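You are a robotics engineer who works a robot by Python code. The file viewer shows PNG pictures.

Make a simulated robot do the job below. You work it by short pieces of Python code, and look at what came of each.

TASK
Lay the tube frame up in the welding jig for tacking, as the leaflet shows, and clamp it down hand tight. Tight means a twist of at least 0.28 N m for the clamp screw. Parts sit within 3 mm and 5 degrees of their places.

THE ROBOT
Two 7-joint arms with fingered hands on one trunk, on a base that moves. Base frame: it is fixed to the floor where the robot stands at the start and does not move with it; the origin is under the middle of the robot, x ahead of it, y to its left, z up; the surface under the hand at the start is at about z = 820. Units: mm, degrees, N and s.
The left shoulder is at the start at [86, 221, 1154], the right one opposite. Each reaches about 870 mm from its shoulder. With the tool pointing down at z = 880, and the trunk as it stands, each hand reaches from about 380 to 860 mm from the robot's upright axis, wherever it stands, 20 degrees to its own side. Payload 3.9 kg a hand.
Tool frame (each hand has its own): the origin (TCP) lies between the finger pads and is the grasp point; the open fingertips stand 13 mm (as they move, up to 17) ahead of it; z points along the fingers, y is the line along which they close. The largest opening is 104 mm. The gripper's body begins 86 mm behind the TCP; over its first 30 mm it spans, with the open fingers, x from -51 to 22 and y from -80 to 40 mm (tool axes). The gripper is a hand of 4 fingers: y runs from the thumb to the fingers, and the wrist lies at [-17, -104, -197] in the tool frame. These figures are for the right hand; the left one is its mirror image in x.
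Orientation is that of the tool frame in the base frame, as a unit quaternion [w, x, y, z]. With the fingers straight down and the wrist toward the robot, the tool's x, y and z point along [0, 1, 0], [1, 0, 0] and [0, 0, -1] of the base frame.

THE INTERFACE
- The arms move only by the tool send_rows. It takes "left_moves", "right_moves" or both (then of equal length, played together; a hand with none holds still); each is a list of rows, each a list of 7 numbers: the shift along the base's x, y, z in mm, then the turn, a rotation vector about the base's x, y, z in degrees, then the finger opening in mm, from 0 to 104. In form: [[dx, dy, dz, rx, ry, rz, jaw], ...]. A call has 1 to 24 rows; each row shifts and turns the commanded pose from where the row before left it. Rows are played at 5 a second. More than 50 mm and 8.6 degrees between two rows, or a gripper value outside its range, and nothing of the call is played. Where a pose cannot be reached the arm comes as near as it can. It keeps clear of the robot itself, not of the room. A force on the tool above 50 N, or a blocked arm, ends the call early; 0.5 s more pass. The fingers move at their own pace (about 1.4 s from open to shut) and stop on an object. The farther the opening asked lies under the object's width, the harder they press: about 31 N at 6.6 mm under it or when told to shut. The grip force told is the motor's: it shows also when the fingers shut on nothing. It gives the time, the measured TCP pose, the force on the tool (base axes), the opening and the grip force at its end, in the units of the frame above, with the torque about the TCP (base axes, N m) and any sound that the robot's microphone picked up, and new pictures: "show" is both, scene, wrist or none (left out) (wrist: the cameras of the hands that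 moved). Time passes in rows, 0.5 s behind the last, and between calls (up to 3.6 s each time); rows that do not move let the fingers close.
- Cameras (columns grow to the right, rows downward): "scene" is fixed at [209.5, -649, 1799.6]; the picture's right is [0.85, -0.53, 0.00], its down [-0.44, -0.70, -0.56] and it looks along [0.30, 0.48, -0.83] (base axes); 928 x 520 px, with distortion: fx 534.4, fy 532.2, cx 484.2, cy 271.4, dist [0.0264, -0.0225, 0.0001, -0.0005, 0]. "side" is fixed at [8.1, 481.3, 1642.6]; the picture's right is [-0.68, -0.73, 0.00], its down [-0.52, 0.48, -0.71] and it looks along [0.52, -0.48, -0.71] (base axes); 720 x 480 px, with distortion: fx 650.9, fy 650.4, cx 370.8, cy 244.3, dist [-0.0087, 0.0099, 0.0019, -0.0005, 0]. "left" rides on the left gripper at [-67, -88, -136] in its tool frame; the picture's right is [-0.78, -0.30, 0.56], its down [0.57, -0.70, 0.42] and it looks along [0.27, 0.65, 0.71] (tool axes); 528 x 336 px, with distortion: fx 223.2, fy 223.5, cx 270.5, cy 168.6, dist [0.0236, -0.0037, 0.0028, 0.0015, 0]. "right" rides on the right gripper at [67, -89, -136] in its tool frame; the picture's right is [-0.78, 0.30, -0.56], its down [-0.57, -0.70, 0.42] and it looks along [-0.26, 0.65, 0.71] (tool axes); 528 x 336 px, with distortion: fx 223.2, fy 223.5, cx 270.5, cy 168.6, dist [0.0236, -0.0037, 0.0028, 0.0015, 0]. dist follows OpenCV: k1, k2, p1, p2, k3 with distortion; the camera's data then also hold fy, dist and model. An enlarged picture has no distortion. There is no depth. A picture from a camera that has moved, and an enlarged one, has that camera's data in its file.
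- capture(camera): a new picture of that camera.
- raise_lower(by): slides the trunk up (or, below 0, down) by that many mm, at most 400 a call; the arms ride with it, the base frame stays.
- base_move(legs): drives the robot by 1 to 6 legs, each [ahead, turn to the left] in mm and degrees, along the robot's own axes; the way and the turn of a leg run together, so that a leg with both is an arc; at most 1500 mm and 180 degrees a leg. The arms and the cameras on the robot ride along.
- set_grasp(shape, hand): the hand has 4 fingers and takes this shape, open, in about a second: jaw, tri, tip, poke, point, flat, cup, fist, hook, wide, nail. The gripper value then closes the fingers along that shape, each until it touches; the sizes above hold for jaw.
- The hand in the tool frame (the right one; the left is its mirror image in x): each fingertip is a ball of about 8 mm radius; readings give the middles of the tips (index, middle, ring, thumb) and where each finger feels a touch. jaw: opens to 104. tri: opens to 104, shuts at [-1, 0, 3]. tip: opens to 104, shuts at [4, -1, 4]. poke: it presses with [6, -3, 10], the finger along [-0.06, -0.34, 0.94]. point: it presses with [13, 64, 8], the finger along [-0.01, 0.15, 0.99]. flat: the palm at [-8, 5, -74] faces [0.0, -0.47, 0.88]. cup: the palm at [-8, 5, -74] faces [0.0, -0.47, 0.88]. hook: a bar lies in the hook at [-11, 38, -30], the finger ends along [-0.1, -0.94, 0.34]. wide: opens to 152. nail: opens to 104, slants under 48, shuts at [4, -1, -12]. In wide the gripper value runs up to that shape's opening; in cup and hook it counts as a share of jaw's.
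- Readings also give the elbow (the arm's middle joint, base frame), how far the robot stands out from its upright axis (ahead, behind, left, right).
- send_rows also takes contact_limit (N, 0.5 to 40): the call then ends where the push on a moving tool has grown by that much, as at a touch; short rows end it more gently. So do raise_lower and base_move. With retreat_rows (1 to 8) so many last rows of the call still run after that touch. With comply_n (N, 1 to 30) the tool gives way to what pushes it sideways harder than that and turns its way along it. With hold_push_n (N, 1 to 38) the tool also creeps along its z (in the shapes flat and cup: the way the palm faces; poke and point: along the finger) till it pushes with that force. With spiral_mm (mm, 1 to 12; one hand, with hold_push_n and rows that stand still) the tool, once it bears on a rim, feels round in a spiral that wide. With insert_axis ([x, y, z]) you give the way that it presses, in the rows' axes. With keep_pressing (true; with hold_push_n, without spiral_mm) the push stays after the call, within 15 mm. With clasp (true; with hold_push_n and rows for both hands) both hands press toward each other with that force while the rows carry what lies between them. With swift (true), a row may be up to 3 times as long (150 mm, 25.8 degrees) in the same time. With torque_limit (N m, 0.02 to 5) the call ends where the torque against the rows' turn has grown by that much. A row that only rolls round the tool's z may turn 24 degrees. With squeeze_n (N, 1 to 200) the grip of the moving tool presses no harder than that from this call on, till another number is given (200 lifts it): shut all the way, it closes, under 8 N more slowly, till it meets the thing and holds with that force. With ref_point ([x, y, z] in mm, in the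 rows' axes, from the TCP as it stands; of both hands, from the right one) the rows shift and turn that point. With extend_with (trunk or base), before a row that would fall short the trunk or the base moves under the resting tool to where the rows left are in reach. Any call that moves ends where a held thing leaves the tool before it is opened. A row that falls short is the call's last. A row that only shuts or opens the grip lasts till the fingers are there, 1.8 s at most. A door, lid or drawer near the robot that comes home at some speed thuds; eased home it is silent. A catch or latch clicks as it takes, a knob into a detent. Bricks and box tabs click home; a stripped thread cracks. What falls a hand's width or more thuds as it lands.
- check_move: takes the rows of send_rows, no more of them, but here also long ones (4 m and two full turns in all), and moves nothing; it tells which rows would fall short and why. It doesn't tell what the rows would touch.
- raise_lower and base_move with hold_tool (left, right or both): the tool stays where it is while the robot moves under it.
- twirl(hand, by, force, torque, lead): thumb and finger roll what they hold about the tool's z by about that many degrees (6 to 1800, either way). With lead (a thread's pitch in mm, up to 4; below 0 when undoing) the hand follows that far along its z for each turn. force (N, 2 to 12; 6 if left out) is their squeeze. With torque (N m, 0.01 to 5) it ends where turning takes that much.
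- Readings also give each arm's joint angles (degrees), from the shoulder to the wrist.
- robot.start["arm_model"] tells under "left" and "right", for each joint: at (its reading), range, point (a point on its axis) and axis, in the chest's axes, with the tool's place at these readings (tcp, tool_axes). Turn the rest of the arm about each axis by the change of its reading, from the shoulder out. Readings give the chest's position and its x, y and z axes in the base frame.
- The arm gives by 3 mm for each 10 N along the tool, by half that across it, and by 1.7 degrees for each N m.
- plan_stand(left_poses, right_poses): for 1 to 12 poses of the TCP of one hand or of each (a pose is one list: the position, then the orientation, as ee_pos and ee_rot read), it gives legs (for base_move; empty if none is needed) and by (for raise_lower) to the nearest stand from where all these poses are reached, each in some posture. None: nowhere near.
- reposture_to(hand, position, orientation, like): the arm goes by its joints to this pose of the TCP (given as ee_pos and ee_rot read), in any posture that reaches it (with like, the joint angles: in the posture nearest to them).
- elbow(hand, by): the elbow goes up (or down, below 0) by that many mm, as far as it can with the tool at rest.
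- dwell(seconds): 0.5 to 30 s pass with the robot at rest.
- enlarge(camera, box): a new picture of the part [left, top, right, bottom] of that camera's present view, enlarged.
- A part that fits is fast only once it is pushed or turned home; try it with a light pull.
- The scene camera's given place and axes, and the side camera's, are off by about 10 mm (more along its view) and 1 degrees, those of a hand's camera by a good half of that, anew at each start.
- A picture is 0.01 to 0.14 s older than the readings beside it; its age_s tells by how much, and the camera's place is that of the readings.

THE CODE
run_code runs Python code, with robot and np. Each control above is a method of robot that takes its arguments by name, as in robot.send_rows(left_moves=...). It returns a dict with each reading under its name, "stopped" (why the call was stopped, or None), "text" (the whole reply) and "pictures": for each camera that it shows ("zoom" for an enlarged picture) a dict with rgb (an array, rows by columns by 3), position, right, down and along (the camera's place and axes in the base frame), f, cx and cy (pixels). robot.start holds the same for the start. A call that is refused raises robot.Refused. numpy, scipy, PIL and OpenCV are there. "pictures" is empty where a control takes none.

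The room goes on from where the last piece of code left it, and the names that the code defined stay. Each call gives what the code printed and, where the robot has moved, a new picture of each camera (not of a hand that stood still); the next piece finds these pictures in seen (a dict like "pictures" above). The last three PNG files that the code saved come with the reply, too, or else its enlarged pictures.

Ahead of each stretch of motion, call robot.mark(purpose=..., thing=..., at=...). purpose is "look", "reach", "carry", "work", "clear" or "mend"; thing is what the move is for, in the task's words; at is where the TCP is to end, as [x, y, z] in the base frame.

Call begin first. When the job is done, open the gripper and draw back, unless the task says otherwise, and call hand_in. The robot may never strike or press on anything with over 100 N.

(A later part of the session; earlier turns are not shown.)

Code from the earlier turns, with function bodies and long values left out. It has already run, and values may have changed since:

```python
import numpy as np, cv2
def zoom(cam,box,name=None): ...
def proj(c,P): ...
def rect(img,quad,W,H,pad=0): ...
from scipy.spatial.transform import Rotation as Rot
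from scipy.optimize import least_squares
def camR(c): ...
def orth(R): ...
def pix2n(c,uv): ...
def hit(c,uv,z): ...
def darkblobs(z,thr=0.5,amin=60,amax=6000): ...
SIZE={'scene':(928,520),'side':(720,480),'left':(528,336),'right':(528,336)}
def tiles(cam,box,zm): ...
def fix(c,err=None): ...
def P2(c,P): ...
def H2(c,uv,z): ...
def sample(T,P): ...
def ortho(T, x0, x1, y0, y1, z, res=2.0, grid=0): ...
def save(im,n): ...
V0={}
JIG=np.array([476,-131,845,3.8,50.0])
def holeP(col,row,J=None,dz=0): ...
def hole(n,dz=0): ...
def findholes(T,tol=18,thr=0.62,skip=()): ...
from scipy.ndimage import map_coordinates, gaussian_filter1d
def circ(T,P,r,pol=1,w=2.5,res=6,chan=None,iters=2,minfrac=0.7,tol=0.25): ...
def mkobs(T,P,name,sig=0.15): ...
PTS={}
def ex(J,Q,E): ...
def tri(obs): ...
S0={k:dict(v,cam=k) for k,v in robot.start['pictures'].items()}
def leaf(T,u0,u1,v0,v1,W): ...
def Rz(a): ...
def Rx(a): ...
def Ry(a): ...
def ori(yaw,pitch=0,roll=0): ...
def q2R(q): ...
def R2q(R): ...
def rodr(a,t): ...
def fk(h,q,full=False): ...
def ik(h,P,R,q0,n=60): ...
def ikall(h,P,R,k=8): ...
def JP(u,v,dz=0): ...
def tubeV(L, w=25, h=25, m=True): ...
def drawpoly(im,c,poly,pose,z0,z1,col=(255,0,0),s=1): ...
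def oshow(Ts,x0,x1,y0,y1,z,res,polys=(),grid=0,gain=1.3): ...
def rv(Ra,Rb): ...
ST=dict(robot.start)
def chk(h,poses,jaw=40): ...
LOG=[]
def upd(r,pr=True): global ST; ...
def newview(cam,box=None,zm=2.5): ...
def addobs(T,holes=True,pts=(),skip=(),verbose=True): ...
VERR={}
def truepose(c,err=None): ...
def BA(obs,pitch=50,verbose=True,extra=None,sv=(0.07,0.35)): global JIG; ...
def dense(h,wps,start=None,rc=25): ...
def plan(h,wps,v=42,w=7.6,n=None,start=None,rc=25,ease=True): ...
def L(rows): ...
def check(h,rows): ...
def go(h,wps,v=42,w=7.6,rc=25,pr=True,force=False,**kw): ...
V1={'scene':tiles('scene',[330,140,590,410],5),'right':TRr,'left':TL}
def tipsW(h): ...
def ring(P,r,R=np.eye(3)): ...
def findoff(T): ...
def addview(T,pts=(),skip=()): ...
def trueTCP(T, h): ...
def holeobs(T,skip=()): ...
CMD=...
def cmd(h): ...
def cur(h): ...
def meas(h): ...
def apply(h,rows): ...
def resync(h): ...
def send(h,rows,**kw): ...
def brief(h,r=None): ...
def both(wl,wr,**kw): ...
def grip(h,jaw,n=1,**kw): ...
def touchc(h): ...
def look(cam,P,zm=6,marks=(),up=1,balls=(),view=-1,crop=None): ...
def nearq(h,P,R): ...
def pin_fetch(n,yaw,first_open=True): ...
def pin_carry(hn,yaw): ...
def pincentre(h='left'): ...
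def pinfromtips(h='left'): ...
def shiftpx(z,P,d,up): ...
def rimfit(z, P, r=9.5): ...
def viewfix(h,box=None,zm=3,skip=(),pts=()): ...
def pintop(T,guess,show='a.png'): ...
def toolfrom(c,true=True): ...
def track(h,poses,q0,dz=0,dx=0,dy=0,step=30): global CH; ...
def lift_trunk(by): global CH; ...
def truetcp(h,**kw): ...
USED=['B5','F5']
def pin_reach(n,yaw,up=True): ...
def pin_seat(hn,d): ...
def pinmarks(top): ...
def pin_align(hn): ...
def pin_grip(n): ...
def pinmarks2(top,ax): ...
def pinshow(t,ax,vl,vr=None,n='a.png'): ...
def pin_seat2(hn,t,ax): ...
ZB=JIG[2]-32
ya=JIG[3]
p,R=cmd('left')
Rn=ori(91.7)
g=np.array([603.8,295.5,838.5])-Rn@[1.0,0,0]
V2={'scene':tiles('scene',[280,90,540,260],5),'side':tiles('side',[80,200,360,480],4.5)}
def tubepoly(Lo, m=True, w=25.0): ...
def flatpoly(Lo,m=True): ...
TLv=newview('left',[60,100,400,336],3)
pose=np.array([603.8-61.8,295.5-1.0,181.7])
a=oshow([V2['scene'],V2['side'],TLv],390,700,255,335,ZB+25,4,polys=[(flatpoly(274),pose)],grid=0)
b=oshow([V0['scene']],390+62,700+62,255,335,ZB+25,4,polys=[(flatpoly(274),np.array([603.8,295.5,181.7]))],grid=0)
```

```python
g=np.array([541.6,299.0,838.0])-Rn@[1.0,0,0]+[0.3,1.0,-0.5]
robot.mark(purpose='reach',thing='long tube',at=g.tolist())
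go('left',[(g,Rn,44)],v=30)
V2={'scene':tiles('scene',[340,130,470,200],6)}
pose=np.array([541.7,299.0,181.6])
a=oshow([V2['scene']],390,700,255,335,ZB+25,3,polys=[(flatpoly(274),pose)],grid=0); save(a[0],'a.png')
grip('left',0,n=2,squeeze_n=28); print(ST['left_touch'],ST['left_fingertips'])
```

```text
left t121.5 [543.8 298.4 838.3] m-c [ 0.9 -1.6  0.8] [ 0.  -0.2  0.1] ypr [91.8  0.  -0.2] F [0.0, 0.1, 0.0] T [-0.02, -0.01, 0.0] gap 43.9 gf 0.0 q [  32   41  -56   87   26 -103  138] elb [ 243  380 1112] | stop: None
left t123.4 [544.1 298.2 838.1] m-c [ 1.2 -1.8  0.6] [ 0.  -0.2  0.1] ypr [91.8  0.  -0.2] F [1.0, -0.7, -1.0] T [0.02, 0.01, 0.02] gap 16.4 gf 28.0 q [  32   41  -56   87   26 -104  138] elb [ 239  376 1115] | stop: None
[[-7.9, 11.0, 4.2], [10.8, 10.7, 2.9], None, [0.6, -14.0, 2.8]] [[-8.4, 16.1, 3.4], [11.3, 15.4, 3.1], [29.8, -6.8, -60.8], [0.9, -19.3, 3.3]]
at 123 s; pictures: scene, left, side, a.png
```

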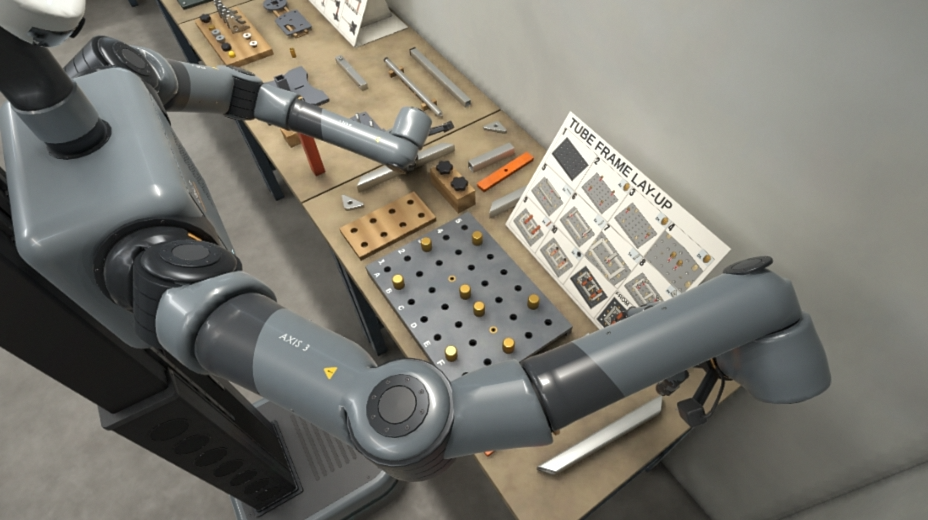

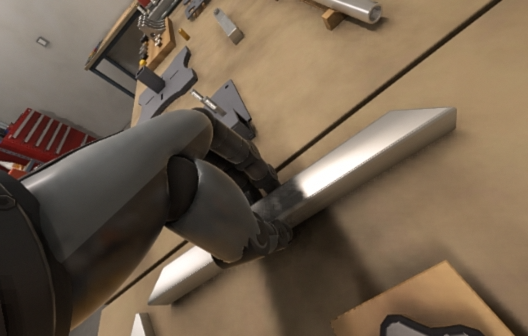

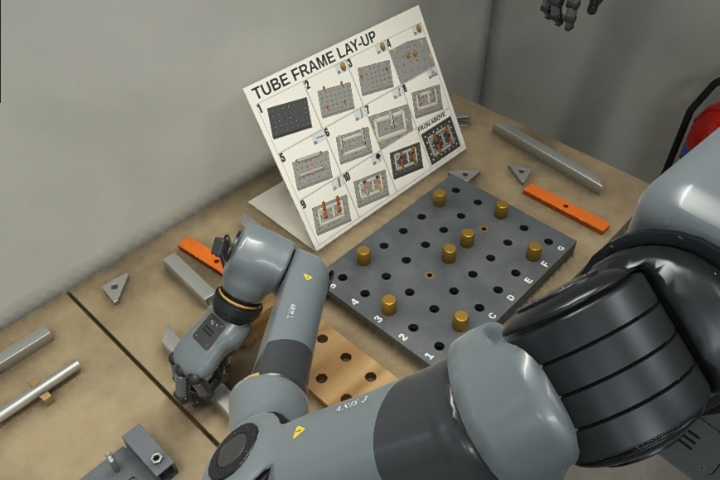

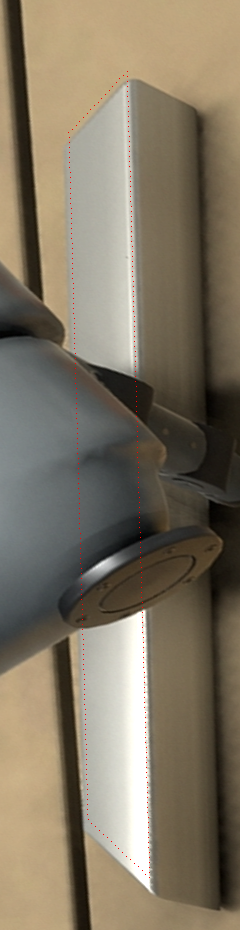

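```python
Vs=tiles('scene',[385,225,555,375],6); Vd=tiles('side',[340,180,560,340],6)
for n in USED:
    out=[]
    for T in (Vs,Vd):
        c=circ(T,hole(n,25.5),9.6,0,w=1.5,minfrac=0.3,iters=2); out.append(c)
    if all(o is not None for o in out):
        t=tri([(T[0],P2(T[0],c[0])[0]) for T,c in zip((Vs,Vd),out)]); print(n,np.round(t-hole(n),1))
    else: print(n,[None if o is None else np.round(o[0]-hole(n),1) for o in out])
p0,R=cmd('left'); Rn=ori(ya); inT=np.array([5.0,-1.0,0])
tgt=JP(-75.5+6,0)-Rn@inT; tgt[2]=838+32+7
robot.mark(purpose='carry',thing='long tube to the near side of the jig',at=[tgt[0]-6,tgt[1],870])
go('left',[([p0[0],p0[1],945],R,0),([tgt[0]+8,tgt[1],945],Rn,0),(tgt,Rn,0)],v=36,w=6.5,rc=30)
print(ST['left_touch'],ST['left_fingertips'])
```

```text
B5 [ 0.2 -0.3 25.7]
F5 [ 0.  -0.5 26.2]
B1 [ 0.1 -0.  25.5]
F1 [ 0.2 -0.2 25.9]
A3 [-0.5 -0.2 25.5]
G3 [-0.3  0.3 25.9]
E3 [ 0.3 -0.4 25.5]
D3 [ 0.2 -0.4 25.9]
left t127.9 [ 400.2 -136.5  876.1] m-c [-2.1 -1.2 -0.9] [-0.5 -0.   0.2] ypr [ 4.5  0.  -0.5] F [-0.4, 0.0, -3.2] T [0.01, 0.03, 0.01] gap 16.0 gf 28.2 q [ 54  12 -95 100  16 -92 113] elb [ 320  219 1131] | stop: None
[[-8.1, 12.1, 4.0], [11.2, 11.8, 4.0], None, [-0.5, -12.5, 4.2]] [[-8.1, 16.1, 5.2], [11.0, 16.9, 4.3], [30.1, -4.8, -63.8], [-0.3, -18.9, 3.6]]
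at 128 s; pictures: scene, left, side, 534_zoom.png, 535_zoom.png, 536_zoom.png
```

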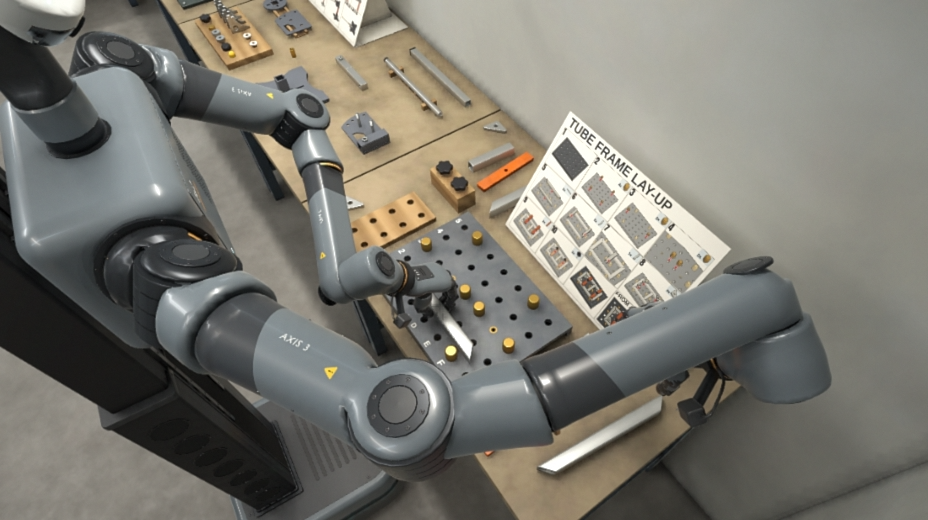

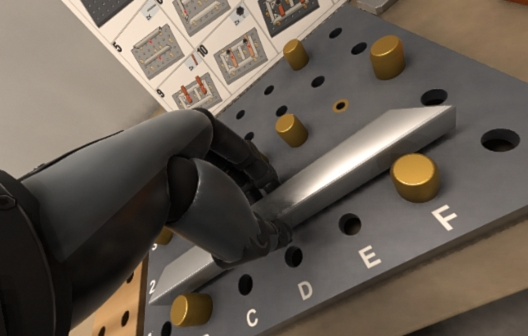

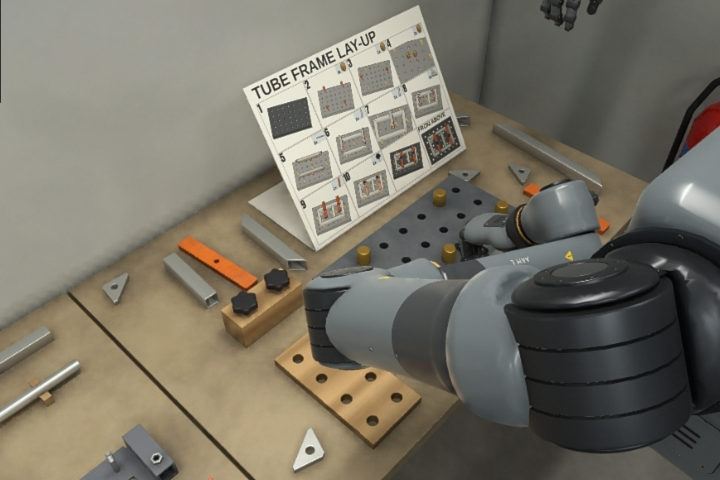

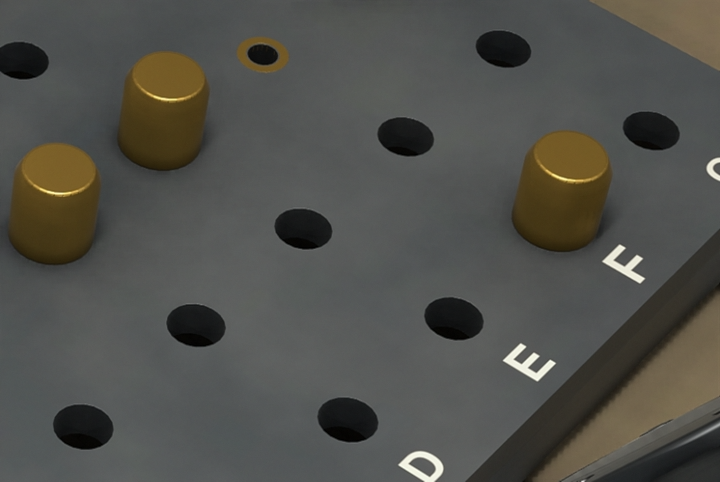

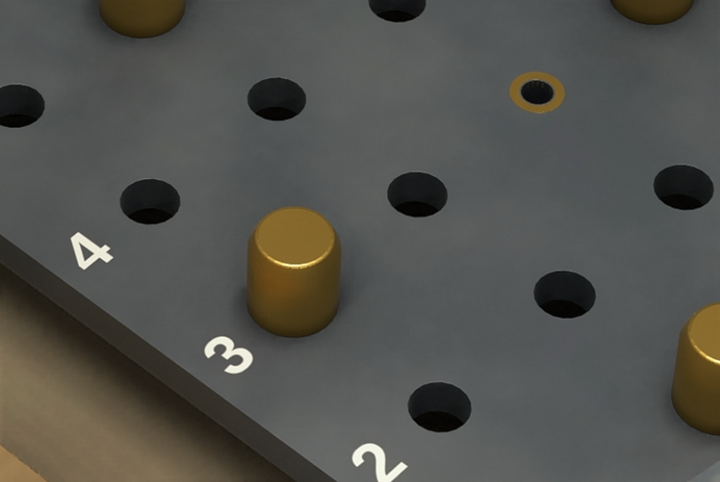

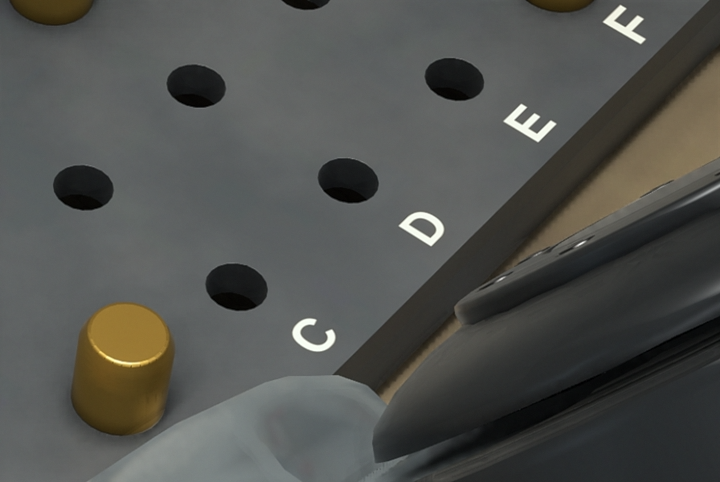

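```python
def tubemodel(Lo,m=True):
    def f(cam):  # cam position in object frame -> points, tangents
        P=[];Tn=[]
        rc=2.5; cs=np.array([[10,10],[-10,10],[-10,-10],[10,-10.]])
        d=cam[1:]/np.linalg.norm(cam[1:])
        for sg in(1,-1):
            n=sg*np.array([-d[1],d[0]]); c=cs[np.argmax(cs@n)]
            dd=cam[1:]-c; dd/=np.linalg.norm(dd); n=sg*np.array([-dd[1],dd[0]]); q=c+rc*n
            xe=Lo/2-((12.5-q[0]) if m else 0)
            for x in np.arange(-xe+4,xe-4,5): P.append([x,*q]);Tn.append([1,0,0])
        for sg in(1,-1):
            nf=np.array([sg,-1 if m else 0,0.])
            for nn,tt in(([0,1],[1,0]),([0,-1],[1,0]),([1,0],[0,1]),([-1,0],[0,1])):
                for s in np.arange(-8,8.1,1.6):
                    q=12.5*np.array(nn)+s*np.array(tt); X=np.array([sg*(Lo/2-((12.5-q[0]) if m else 0)),*q]); v=cam-X
                    if v@np.r_[0,nn]>0 or v@nf>0:
                        if nn==[0,1] or (v@np.r_[0,nn]>0)!=(v@nf>0) or True:
                            P.append(X);Tn.append(np.array([sg*tt[0]*(1 if m else 0),*tt]))
        return np.array(P,float),np.array(Tn,float)
    return f
def prismmodel(poly,h,hole_r=None,hole_c=(0,0),step=2.5):
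    poly=np.array(poly,float); ar=np.sum(poly[:,0]*np.roll(poly[:,1],-1)-poly[:,1]*np.roll(poly[:,0],-1))
    if ar<0: poly=poly[::-1]
    def f(cam):
        P=[];Tn=[]
        for a,b in zip(poly,np.roll(poly,-1,0)):
            l=np.linalg.norm(b-a); t=(b-a)/l; n=np.array([t[1],-t[0]]); front=(cam[:2]-a)@n>0
            for s in np.arange(1.5,l-1,step):
                q=a+t*s
                P.append([*q,h/2]);Tn.append([*t,0])
        if hole_r:
            for th in np.radians(np.arange(0,360,12)): P.append([hole_c[0]+hole_r*np.cos(th),hole_c[1]+hole_r*np.sin(th),h/2]);Tn.append([-np.sin(th),np.cos(th),0])
        return np.array(P),np.array(Tn)
    return f
def poseR(x): return Rz(x[3])@Ry(x[4])@Rx(x[5])
def edgefit(model,x0,views,sig=(8,8,3,4,1.5,3),wins=(4,3,2,1.2,0.8),thr=2.0,verbose=True):
    x=np.array(x0,float); x0=x.copy(); sig=np.array(sig,float)
    for w in wins:
        D=[]
        for T in views:
            Rc,pc=truepose(T[0]); R=poseR(x); Pm,Tm=model(R.T@(pc-x[:3])); Pw=Pm@R.T+x[:3]; Tw=Tm@R.T
            v=Pw-pc; v/=np.linalg.norm(v,axis=1)[:,None]; n=np.cross(v,Tw); nn=np.linalg.norm(n,axis=1); n/=nn[:,None]; tt=np.cross(n,v)
            ss=np.arange(-w-0.8,w+0.81,0.1); prof=0; val=True
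            for k in(-0.8,0,0.8):
                Q=Pw[:,None]+tt[:,None]*k+n[:,None]*ss[None,:,None]; im=sample(T,Q).astype(float); prof=prof+im/3; val=val&(im.sum(2)>0).all(1)
            g=np.linalg.norm(gaussian_filter1d(prof,2.0,axis=1,order=1),axis=2)*10/np.sqrt(3)
            g=g/(0.5+prof.mean((1,2))[:,None]/200)
            pk=(g>=np.roll(g,1,1))&(g>np.roll(g,-1,1)); pk[:,:8]=False; pk[:,-8:]=False
            sc=np.where(pk,np.minimum(g,40)*np.exp(-0.5*(ss/(w*0.9))**2),0); i=sc.argmax(1); st=g[np.arange(len(i)),i]
            ok=val&(sc.max(1)>0)&(st>thr*4)&(nn>0.3*np.linalg.norm(Tw,axis=1))
            D.append((Pm[ok],n[ok],np.einsum('ij,ij->i',Pw[ok],n[ok])+ss[i[ok]]))
        Pm=np.vstack([d[0] for d in D]);N=np.vstack([d[1] for d in D]);C=np.concatenate([d[2] for d in D])
        fs=max(0.2,w/5)
        def res(x):
            r=(np.einsum('ij,ij->i',Pm@poseR(x).T+x[:3],N)-C)/fs
            return np.r_[np.sign(r)*np.sqrt(np.log1p(r*r)+1e-12),(x-x0)/sig]
        f=least_squares(res,x); x=f.x
    r=np.einsum('ij,ij->i',Pm@poseR(x).T+x[:3],N)-C
    sd=np.sqrt(np.diag(np.linalg.pinv(f.jac.T@f.jac)))
    if verbose: print('fit',np.round(x,2),'sd',np.round(sd,2),'inl',int((np.abs(r)<0.4).sum()),'/',len(r))
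    return x
def persp(T,P,half,px=700,Rv=None):
    """virtual view of a tile set, centred on P, +-half mm (w,h)"""
    Rc,pc=truepose(T[0]); z=np.array(P)-pc; z/=np.linalg.norm(z)
    xa=np.array(Rv if Rv is not None else Rc[:,0],float); xa=xa-z*(xa@z); xa/=np.linalg.norm(xa); ya_=np.cross(z,xa)
    res=px/(2*half[0]); U,V=np.meshgrid(np.arange(px)/res-half[0],np.arange(int(2*half[1]*res))/res-half[1])
    im=sample(T,P+U[...,None]*xa+V[...,None]*ya_); im=np.uint8(255*(im/255.)**0.75); dist=np.linalg.norm(P-pc)
    def pr(Q):
        q=np.atleast_2d(Q)-pc; s=dist/(q@z); return np.c_[(q@xa*s+half[0])*res,(q@ya_*s+half[1])*res]
    return im,pr
def fitshow(model,x,views,half=(160,45),px=1600,name='a.png',stack=0):
    ims=[]
    for T in views:
        R=poseR(x); im,pr=persp(T,x[:3],half,px,R[:,0] if stack==0 else None); Pm,_=model(R.T@(truepose(T[0])[1]-x[:3]))
        for u in pr(Pm@R.T+x[:3]): cv2.circle(im,(int(u[0]*16),int(u[1]*16)),14,(255,0,0),-1,cv2.LINE_AA,4)
        ims.append(im)
    save(np.vstack(ims) if stack==0 else np.hstack(ims),name)
def toJ(P): return Rz(JIG[3]).T@(np.array(P[:3])-JIG[:3])
def boxof(cam,pts,m=6):
    c=S0[cam]; u=P2(c,pts); W,H=SIZE[cam]
    return [max(0,u[:,0].min()-m),max(0,u[:,1].min()-m),min(W,u[:,0].max()+m),min(H,u[:,1].max()+m)]
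def fixedview(cam,x,Lo=274,zm=6,wd=25):
    R=poseR(x); pts=np.array([[a*(Lo/2+8),b*wd,c*20] for a in(1,-1) for b in(1,-1) for c in(1,-1)])@R.T+x[:3]
    return tiles(cam,boxof(cam,pts),zm)
ML=tubemodel(274)
TLv,ob=viewfix('left',box=[120,20,528,336],skip=USED); TRv,ob=viewfix('right',box=[130,0,300,200],zm=4,skip=USED)
p,R=toolfrom(TLv[0]); print('tcp',p,p-CMD['left'][0])
x=np.r_[p+R@[5,-1,4.5],ya+90,0,0]
Ts=fixedview('scene',x)
x=edgefit(ML,x,[TLv,Ts,TRv]); print(toJ(x),x[3]-ya-90, R.T@(x[:3]-p))
fitshow(ML,x,[TLv,Ts,TRv])
```

```text
view 10 holes; TCP corr [-0.   0.5  0.6] rms 0.02
view 16 holes; TCP corr [ 0.3  1.1 -0.1] rms 0.06
tcp [ 400.11231178 -137.19094099  876.34373646] [-2.19668822 -1.89594099 -0.65626354]
fit [ 3.9981e+02 -1.3170e+02  8.7092e+02  9.4400e+01  3.1000e-01  4.5000e-01] sd [0.02 0.05 0.05 0.01 0.02 0.13] inl 310 / 343
[-70.72491882  -1.22173461  18.07181531] 0.02066616134521837 [5.52265566 0.14818339 5.39565598]
at 128 s; pictures: a.png
```

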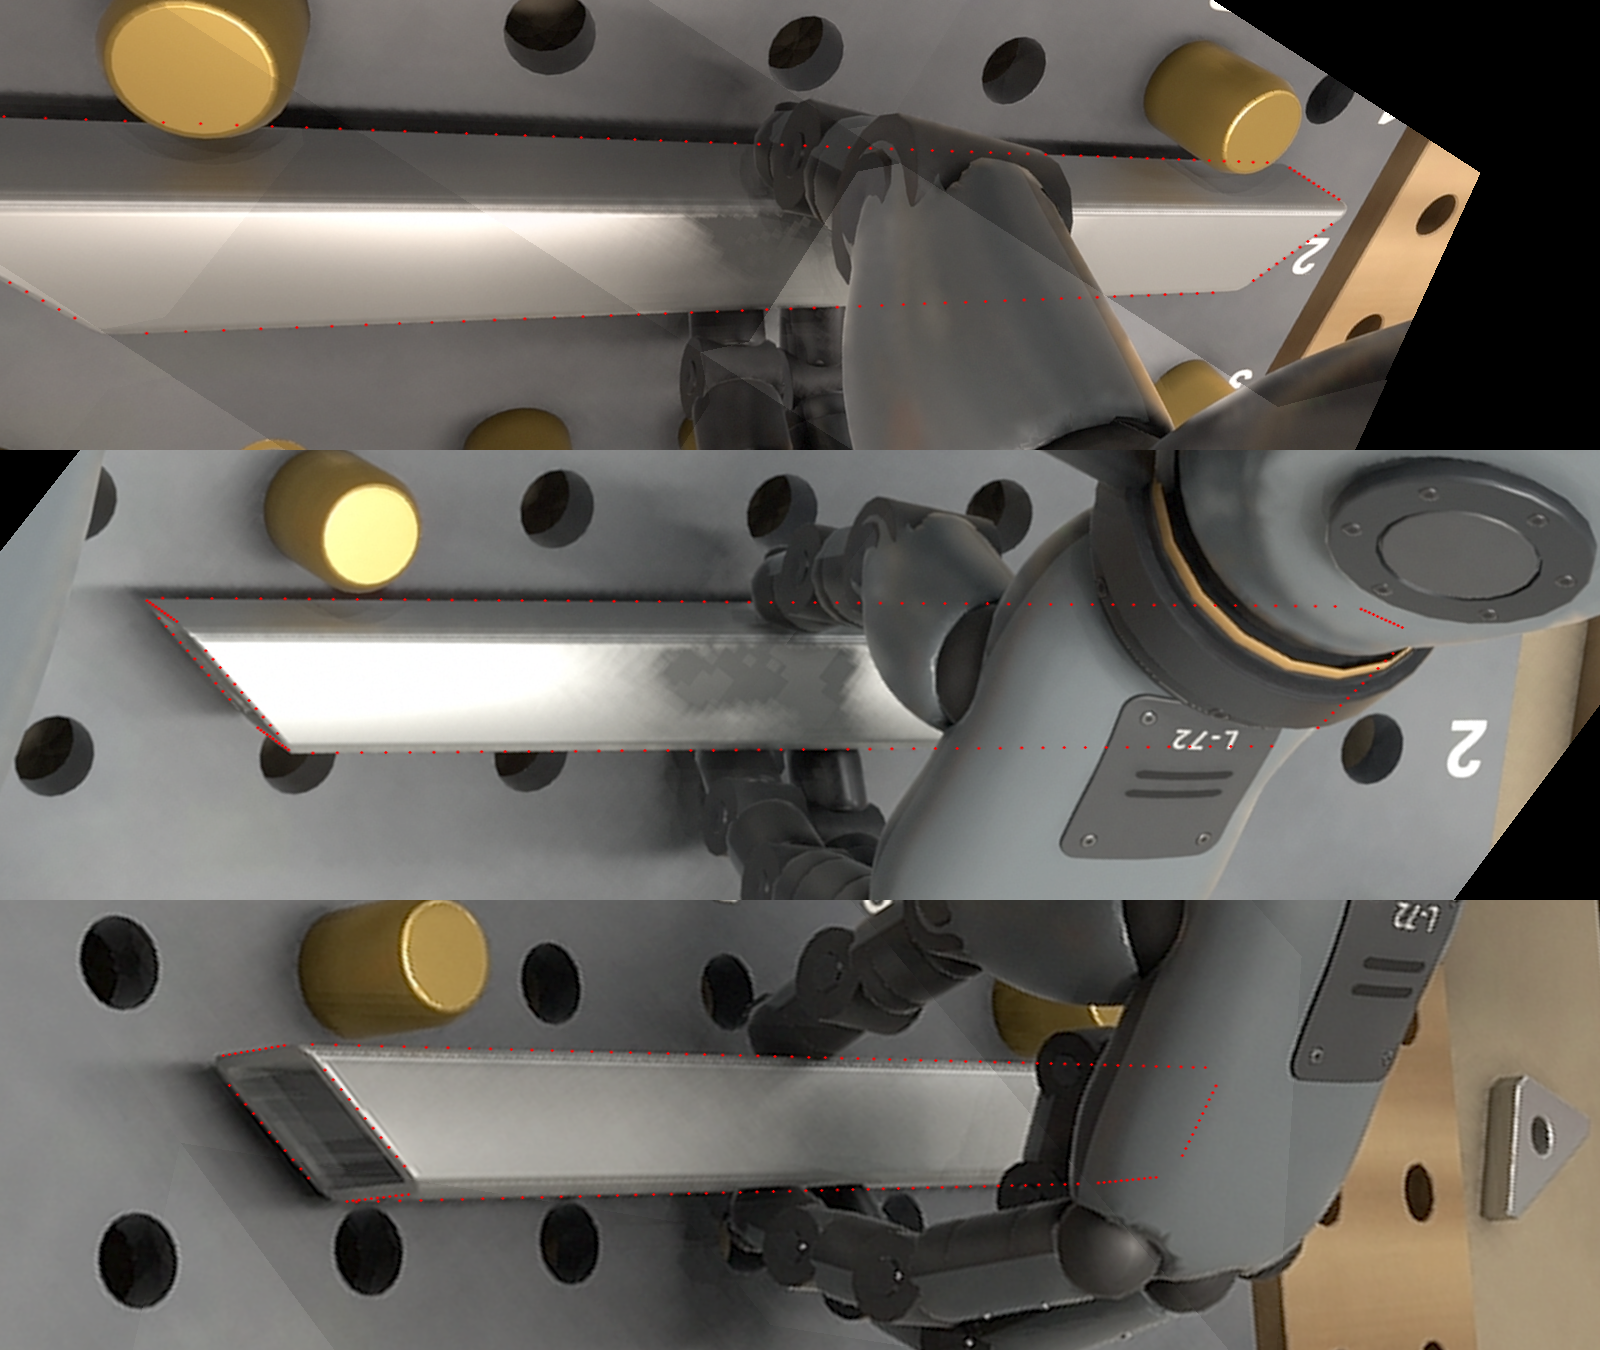

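```python
def place_rows(h,x,tgt,yaw,ptcp,press=1.5,jaw=0,level=True):
    # rigid correction so that the part comes to tgt (centre) with heading yaw, level
    Q=Rz(yaw)@(poseR(x) if level else Rz(x[3])).T; pn=np.array(tgt)+Q@(ptcp-x[:3]); d=pn-ptcp; w=Rot.from_matrix(Q).as_rotvec(degrees=True)
    H=-d[2]+press; n=max(2,int(np.ceil((H-1)/3.5)))
    print('corr',np.round(d,1),np.round(w,1))
    return [[d[0]*.6,d[1]*.6,-0.5,*(w*.6),jaw],[d[0]*.4,d[1]*.4,-0.5,*(w*.4),jaw]]+[[0,0,-(H-1)/n,0,0,0,jaw]]*n
rows=place_rows('left',x,JP(-75.3,0,12.5),ya+90,p)
r=send('left',rows,contact_limit=10); brief('left')
TLv,ob=viewfix('left',box=[120,20,528,336],skip=USED); p,R=toolfrom(TLv[0])
x=np.r_[JP(-75.3,0,12.5),ya+90,0,0]; Ts=fixedview('scene',x)
x=edgefit(ML,x,[TLv,Ts]); print(toJ(x),x[3]-ya-90)
```

```text
corr [-4.7  0.8 -5.6] [ 0.3 -0.4 -0. ]
left t129.1 [ 396.7 -136.8  870.4] m-c [-0.9 -2.3  0.5] [-0.3  0.1  0.3] ypr [ 4.6 -0.3 -0. ] F [-0.2, -0.5, 0.4] T [-0.01, -0.02, 0.01] gap 16.0 gf 28.0 q [ 54  12 -96 100  15 -92 114] elb [ 312  214 1125] | stop: None
view 11 holes; TCP corr [-0.1 -0.2 -0. ] rms 0.08
fit [ 3.9522e+02 -1.3155e+02  8.6536e+02  9.4480e+01 -5.0000e-02 -1.3700e+00] sd [0.03 0.06 0.06 0.02 0.03 0.17] inl 199 / 230
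[-75.28331295  -0.72354526  12.50560224] 0.1006492323496957
at 129 s; pictures: scene, left, side, 572_zoom.png, 573_zoom.png, 574_zoom.png
```

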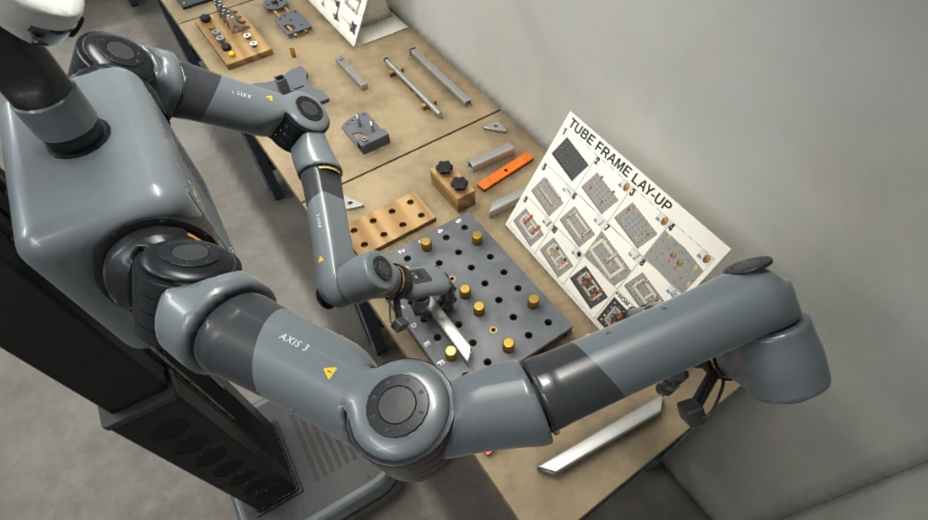

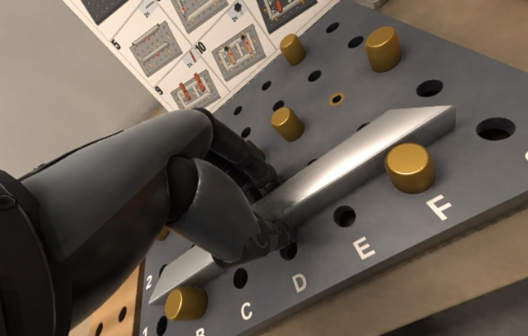

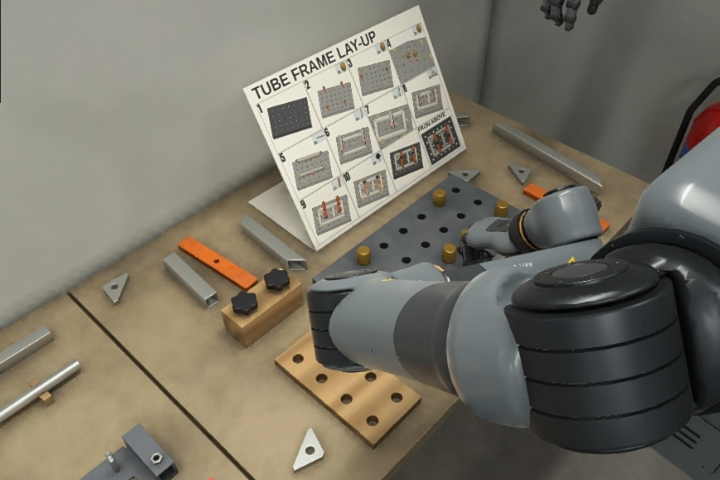

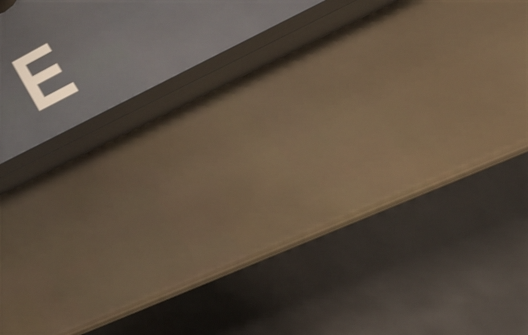

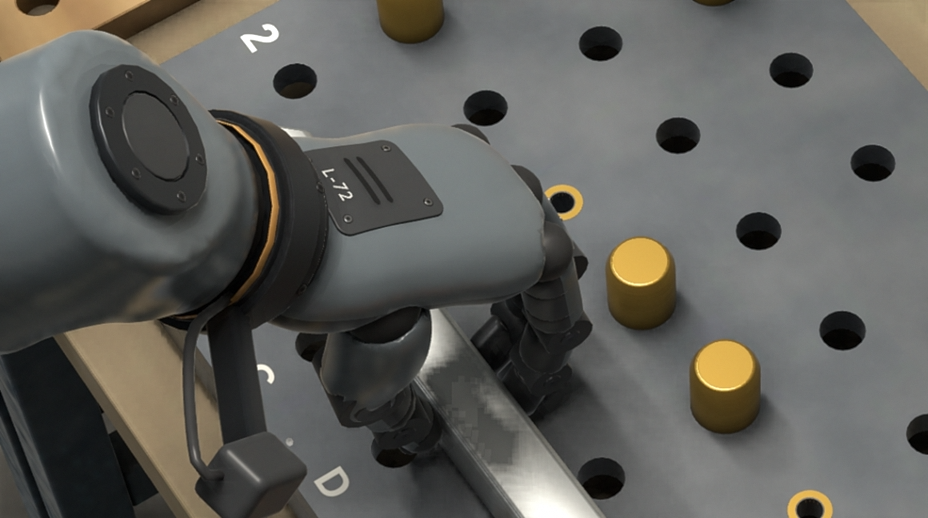

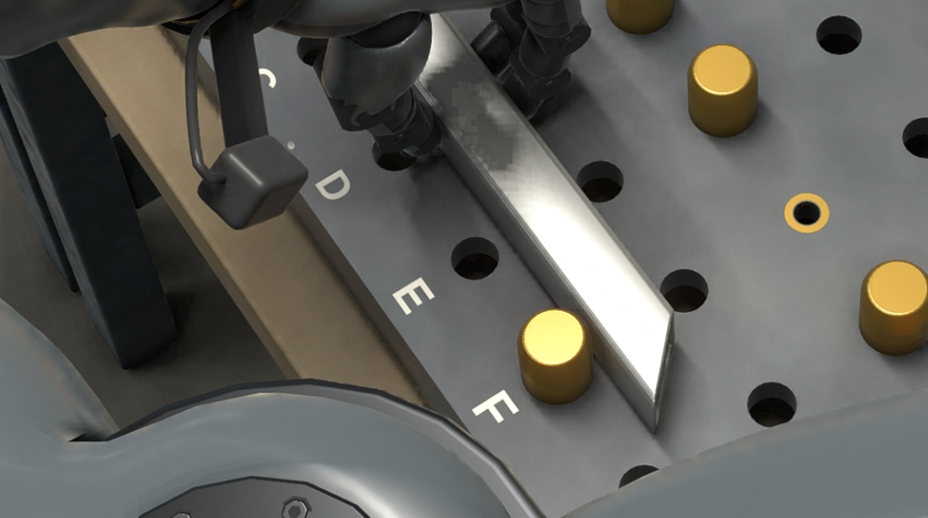

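```python
MS=tubemodel(174); MC=tubemodel(124,False)
flat=(6,6,0.02,4,0.01,0.01)
PART={}
def fitflat(name,model,x0,Lo,extra=(),cams=('scene','side'),sig=flat,wins=(4,3,2,1.2,0.8),wd=25):
    x0=np.array(x0,float); V=[fixedview(c,x0,Lo,wd=wd) for c in cams]+list(extra)
    x=edgefit(model,x0,V,sig,wins); PART[name]=x; return x,V
ZT=ZB+12.5
x,V=fitflat('longR',ML,[543.8,-505,ZT,-2.4,0,0],274,[V1['right']])
x,V=fitflat('cross',MC,[738,210,ZT,1,0,0],124,[V0['left']]); fitshow(MC,x,V,(100,30),900,'a.png')
x,V=fitflat('shortL',MS,[719,62,ZT,181.5,0,0],174,[V0['left']]); fitshow(MS,x,V,(110,30),900,'b.png')
a=oshow([V0['scene'],V0['side'],TRv,V1['right']],700,920,-520,-390,ZB+25,3,grid=20); save(np.hstack(a),'c.png')
```

```text
fit [ 5.4346e+02 -5.0428e+02  8.3329e+02 -2.3300e+00  0.0000e+00  1.0000e-02] sd [0.04 0.02 0.02 0.01 0.01 0.01] inl 387 / 421
fit [ 7.3828e+02  2.0972e+02  8.3334e+02  1.5700e+00 -1.0000e-02 -0.0000e+00] sd [0.03 0.03 0.02 0.03 0.01 0.01] inl 254 / 319
fit [720.19  61.89 833.34 181.85   0.     0.  ] sd [0.04 0.02 0.02 0.02 0.01 0.01] inl 228 / 278
at 129 s; pictures: a.png, b.png, c.png
```

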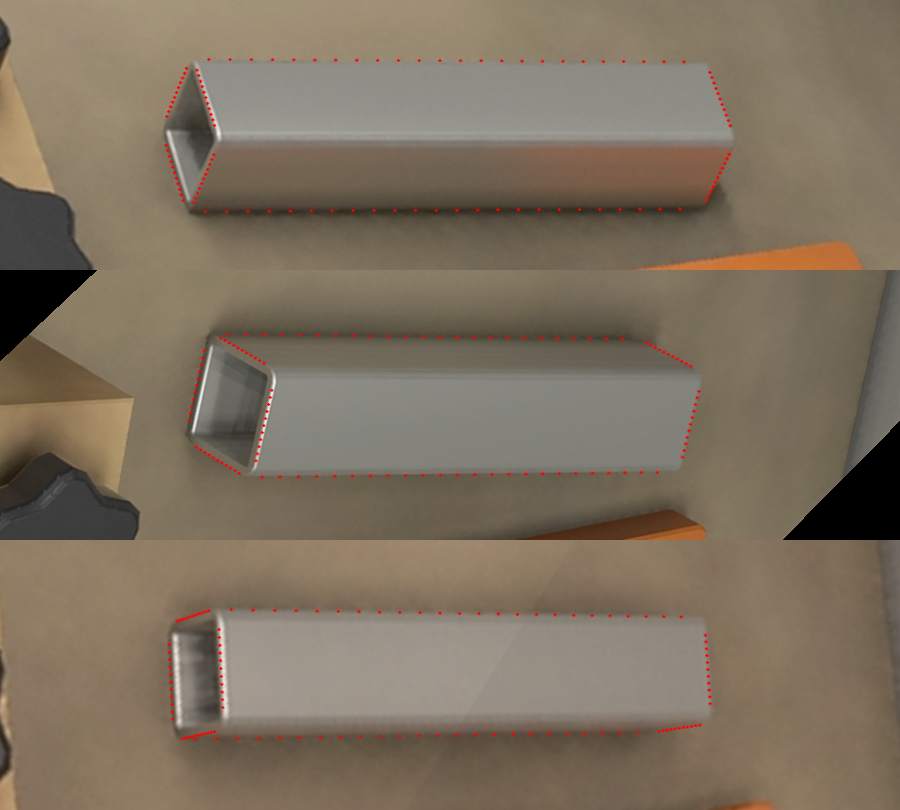

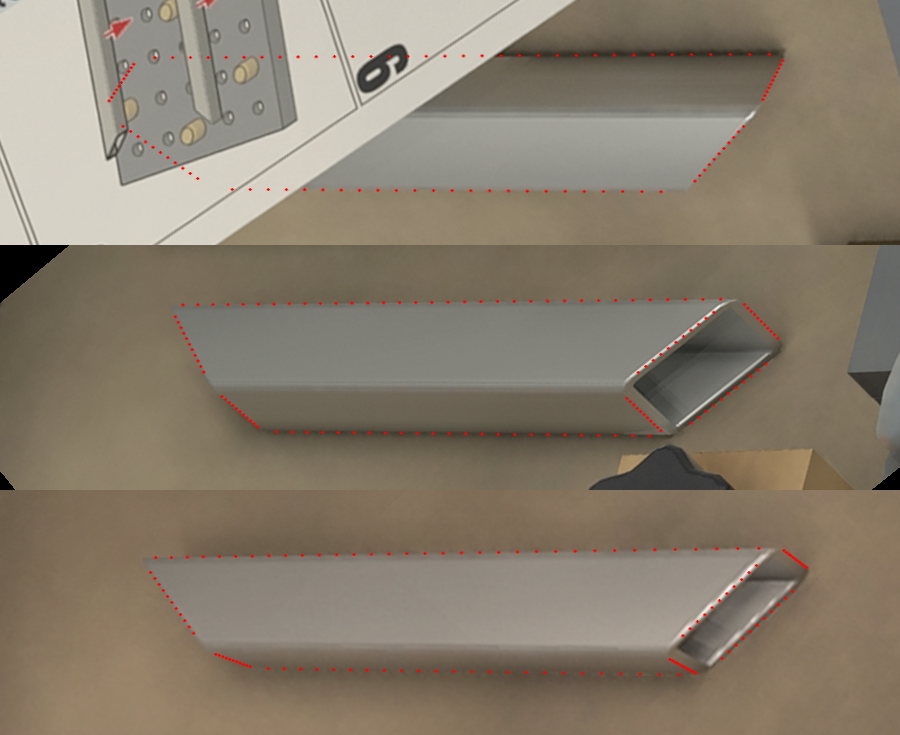

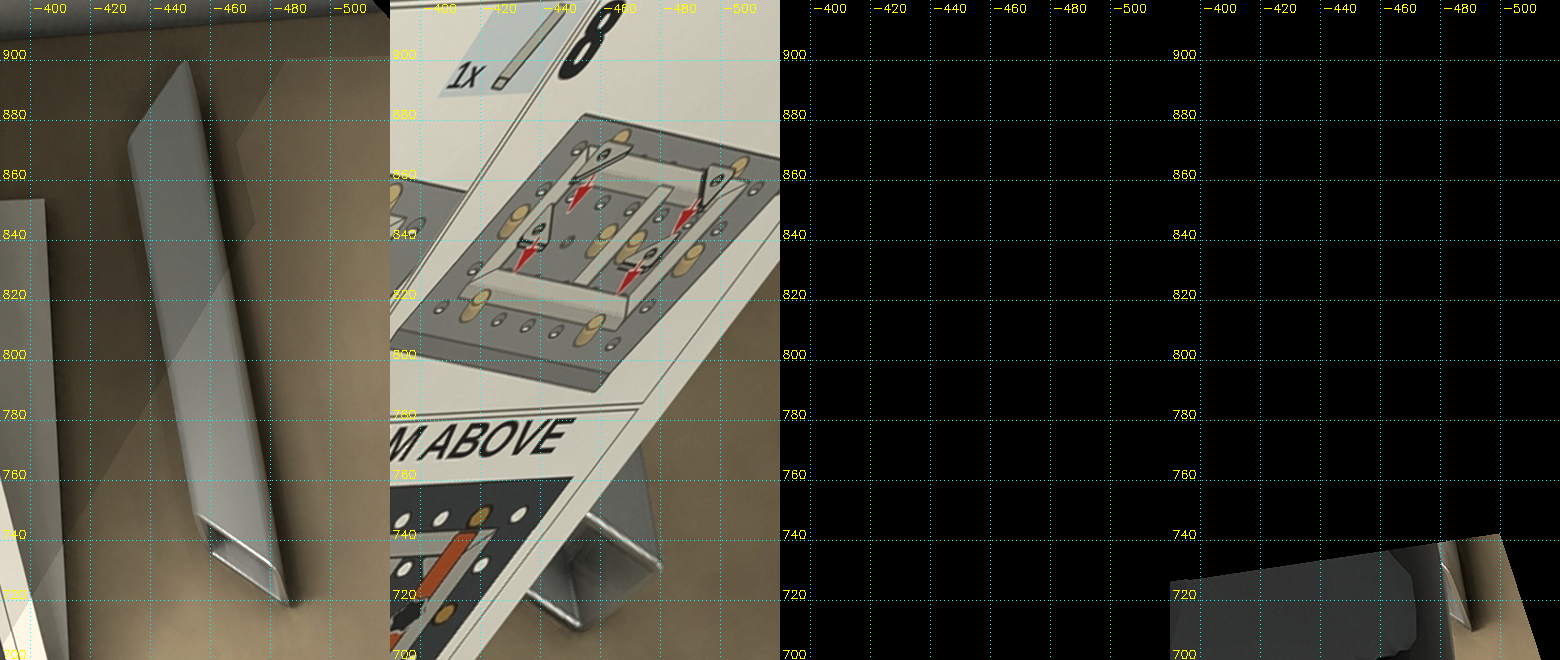

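```python
x,V=fitflat('shortR',MS,[812,-454.5,ZT,190,0,0],174,[V0['scene']],cams=()); fitshow(MS,x,V,(110,30),900,'a.png')
TR=tri([(S0['scene'],[731,249]),(S0['side'],[418,5]),(S0['right'],[368,78])])
BR=tri([(S0['scene'],[628,361]),(S0['side'],[466,149]),(S0['right'],[268,193])])
BL=tri([(S0['scene'],[505,224]),(S0['side'],[316,251]),(S0['right'],[73,71]),(S0['left'],[447,155])])
TLf=tri([(S0['scene'],[570,111]),(S0['side'],[243,88])])
print('leaflet',TR,BR,BL,TLf)
ims=[]
for n in['gl_far','gl_near','gr_far','gr_near']:
    p=PTS[n]; x0=np.r_[p,0,0,0]; Vg=[fixedview('scene',x0,70,wd=45) if n[1]=='l' else V0['scene'],fixedview('side',x0,70,wd=45) if n!='gl_near' else V1['side']]
    if n=='gl_near': Vg[1]=Ts_=tiles('side',[280,400,400,480],6) if False else Vg[1]
    ims.append(np.vstack(oshow(Vg,p[0]-45,p[0]+45,p[1]-45,p[1]+45,p[2],5,grid=10)))
save(np.hstack(ims),'b.png')
a=oshow([V0['scene'],fixedview('side',np.array([595,160,880,90,0,0]),150,wd=50),V0['left']],540,650,90,230,892,4.2,grid=10,gain=2); save(np.hstack(a),'c.png')
```

```text
fit [ 814.2  -454.87  833.35  190.2    -0.     -0.  ] sd [0.08 0.03 0.02 0.02 0.01 0.01] inl 122 / 124
leaflet [ 826.82472196 -400.69869752 1087.40736168] [ 677.33949023 -408.56092801  824.74409252] [655.20377418   9.22967775 826.99105469] [ 803.94419978   17.57794497 1086.92769232]
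at 129 s; pictures: a.png, b.png, c.png
```

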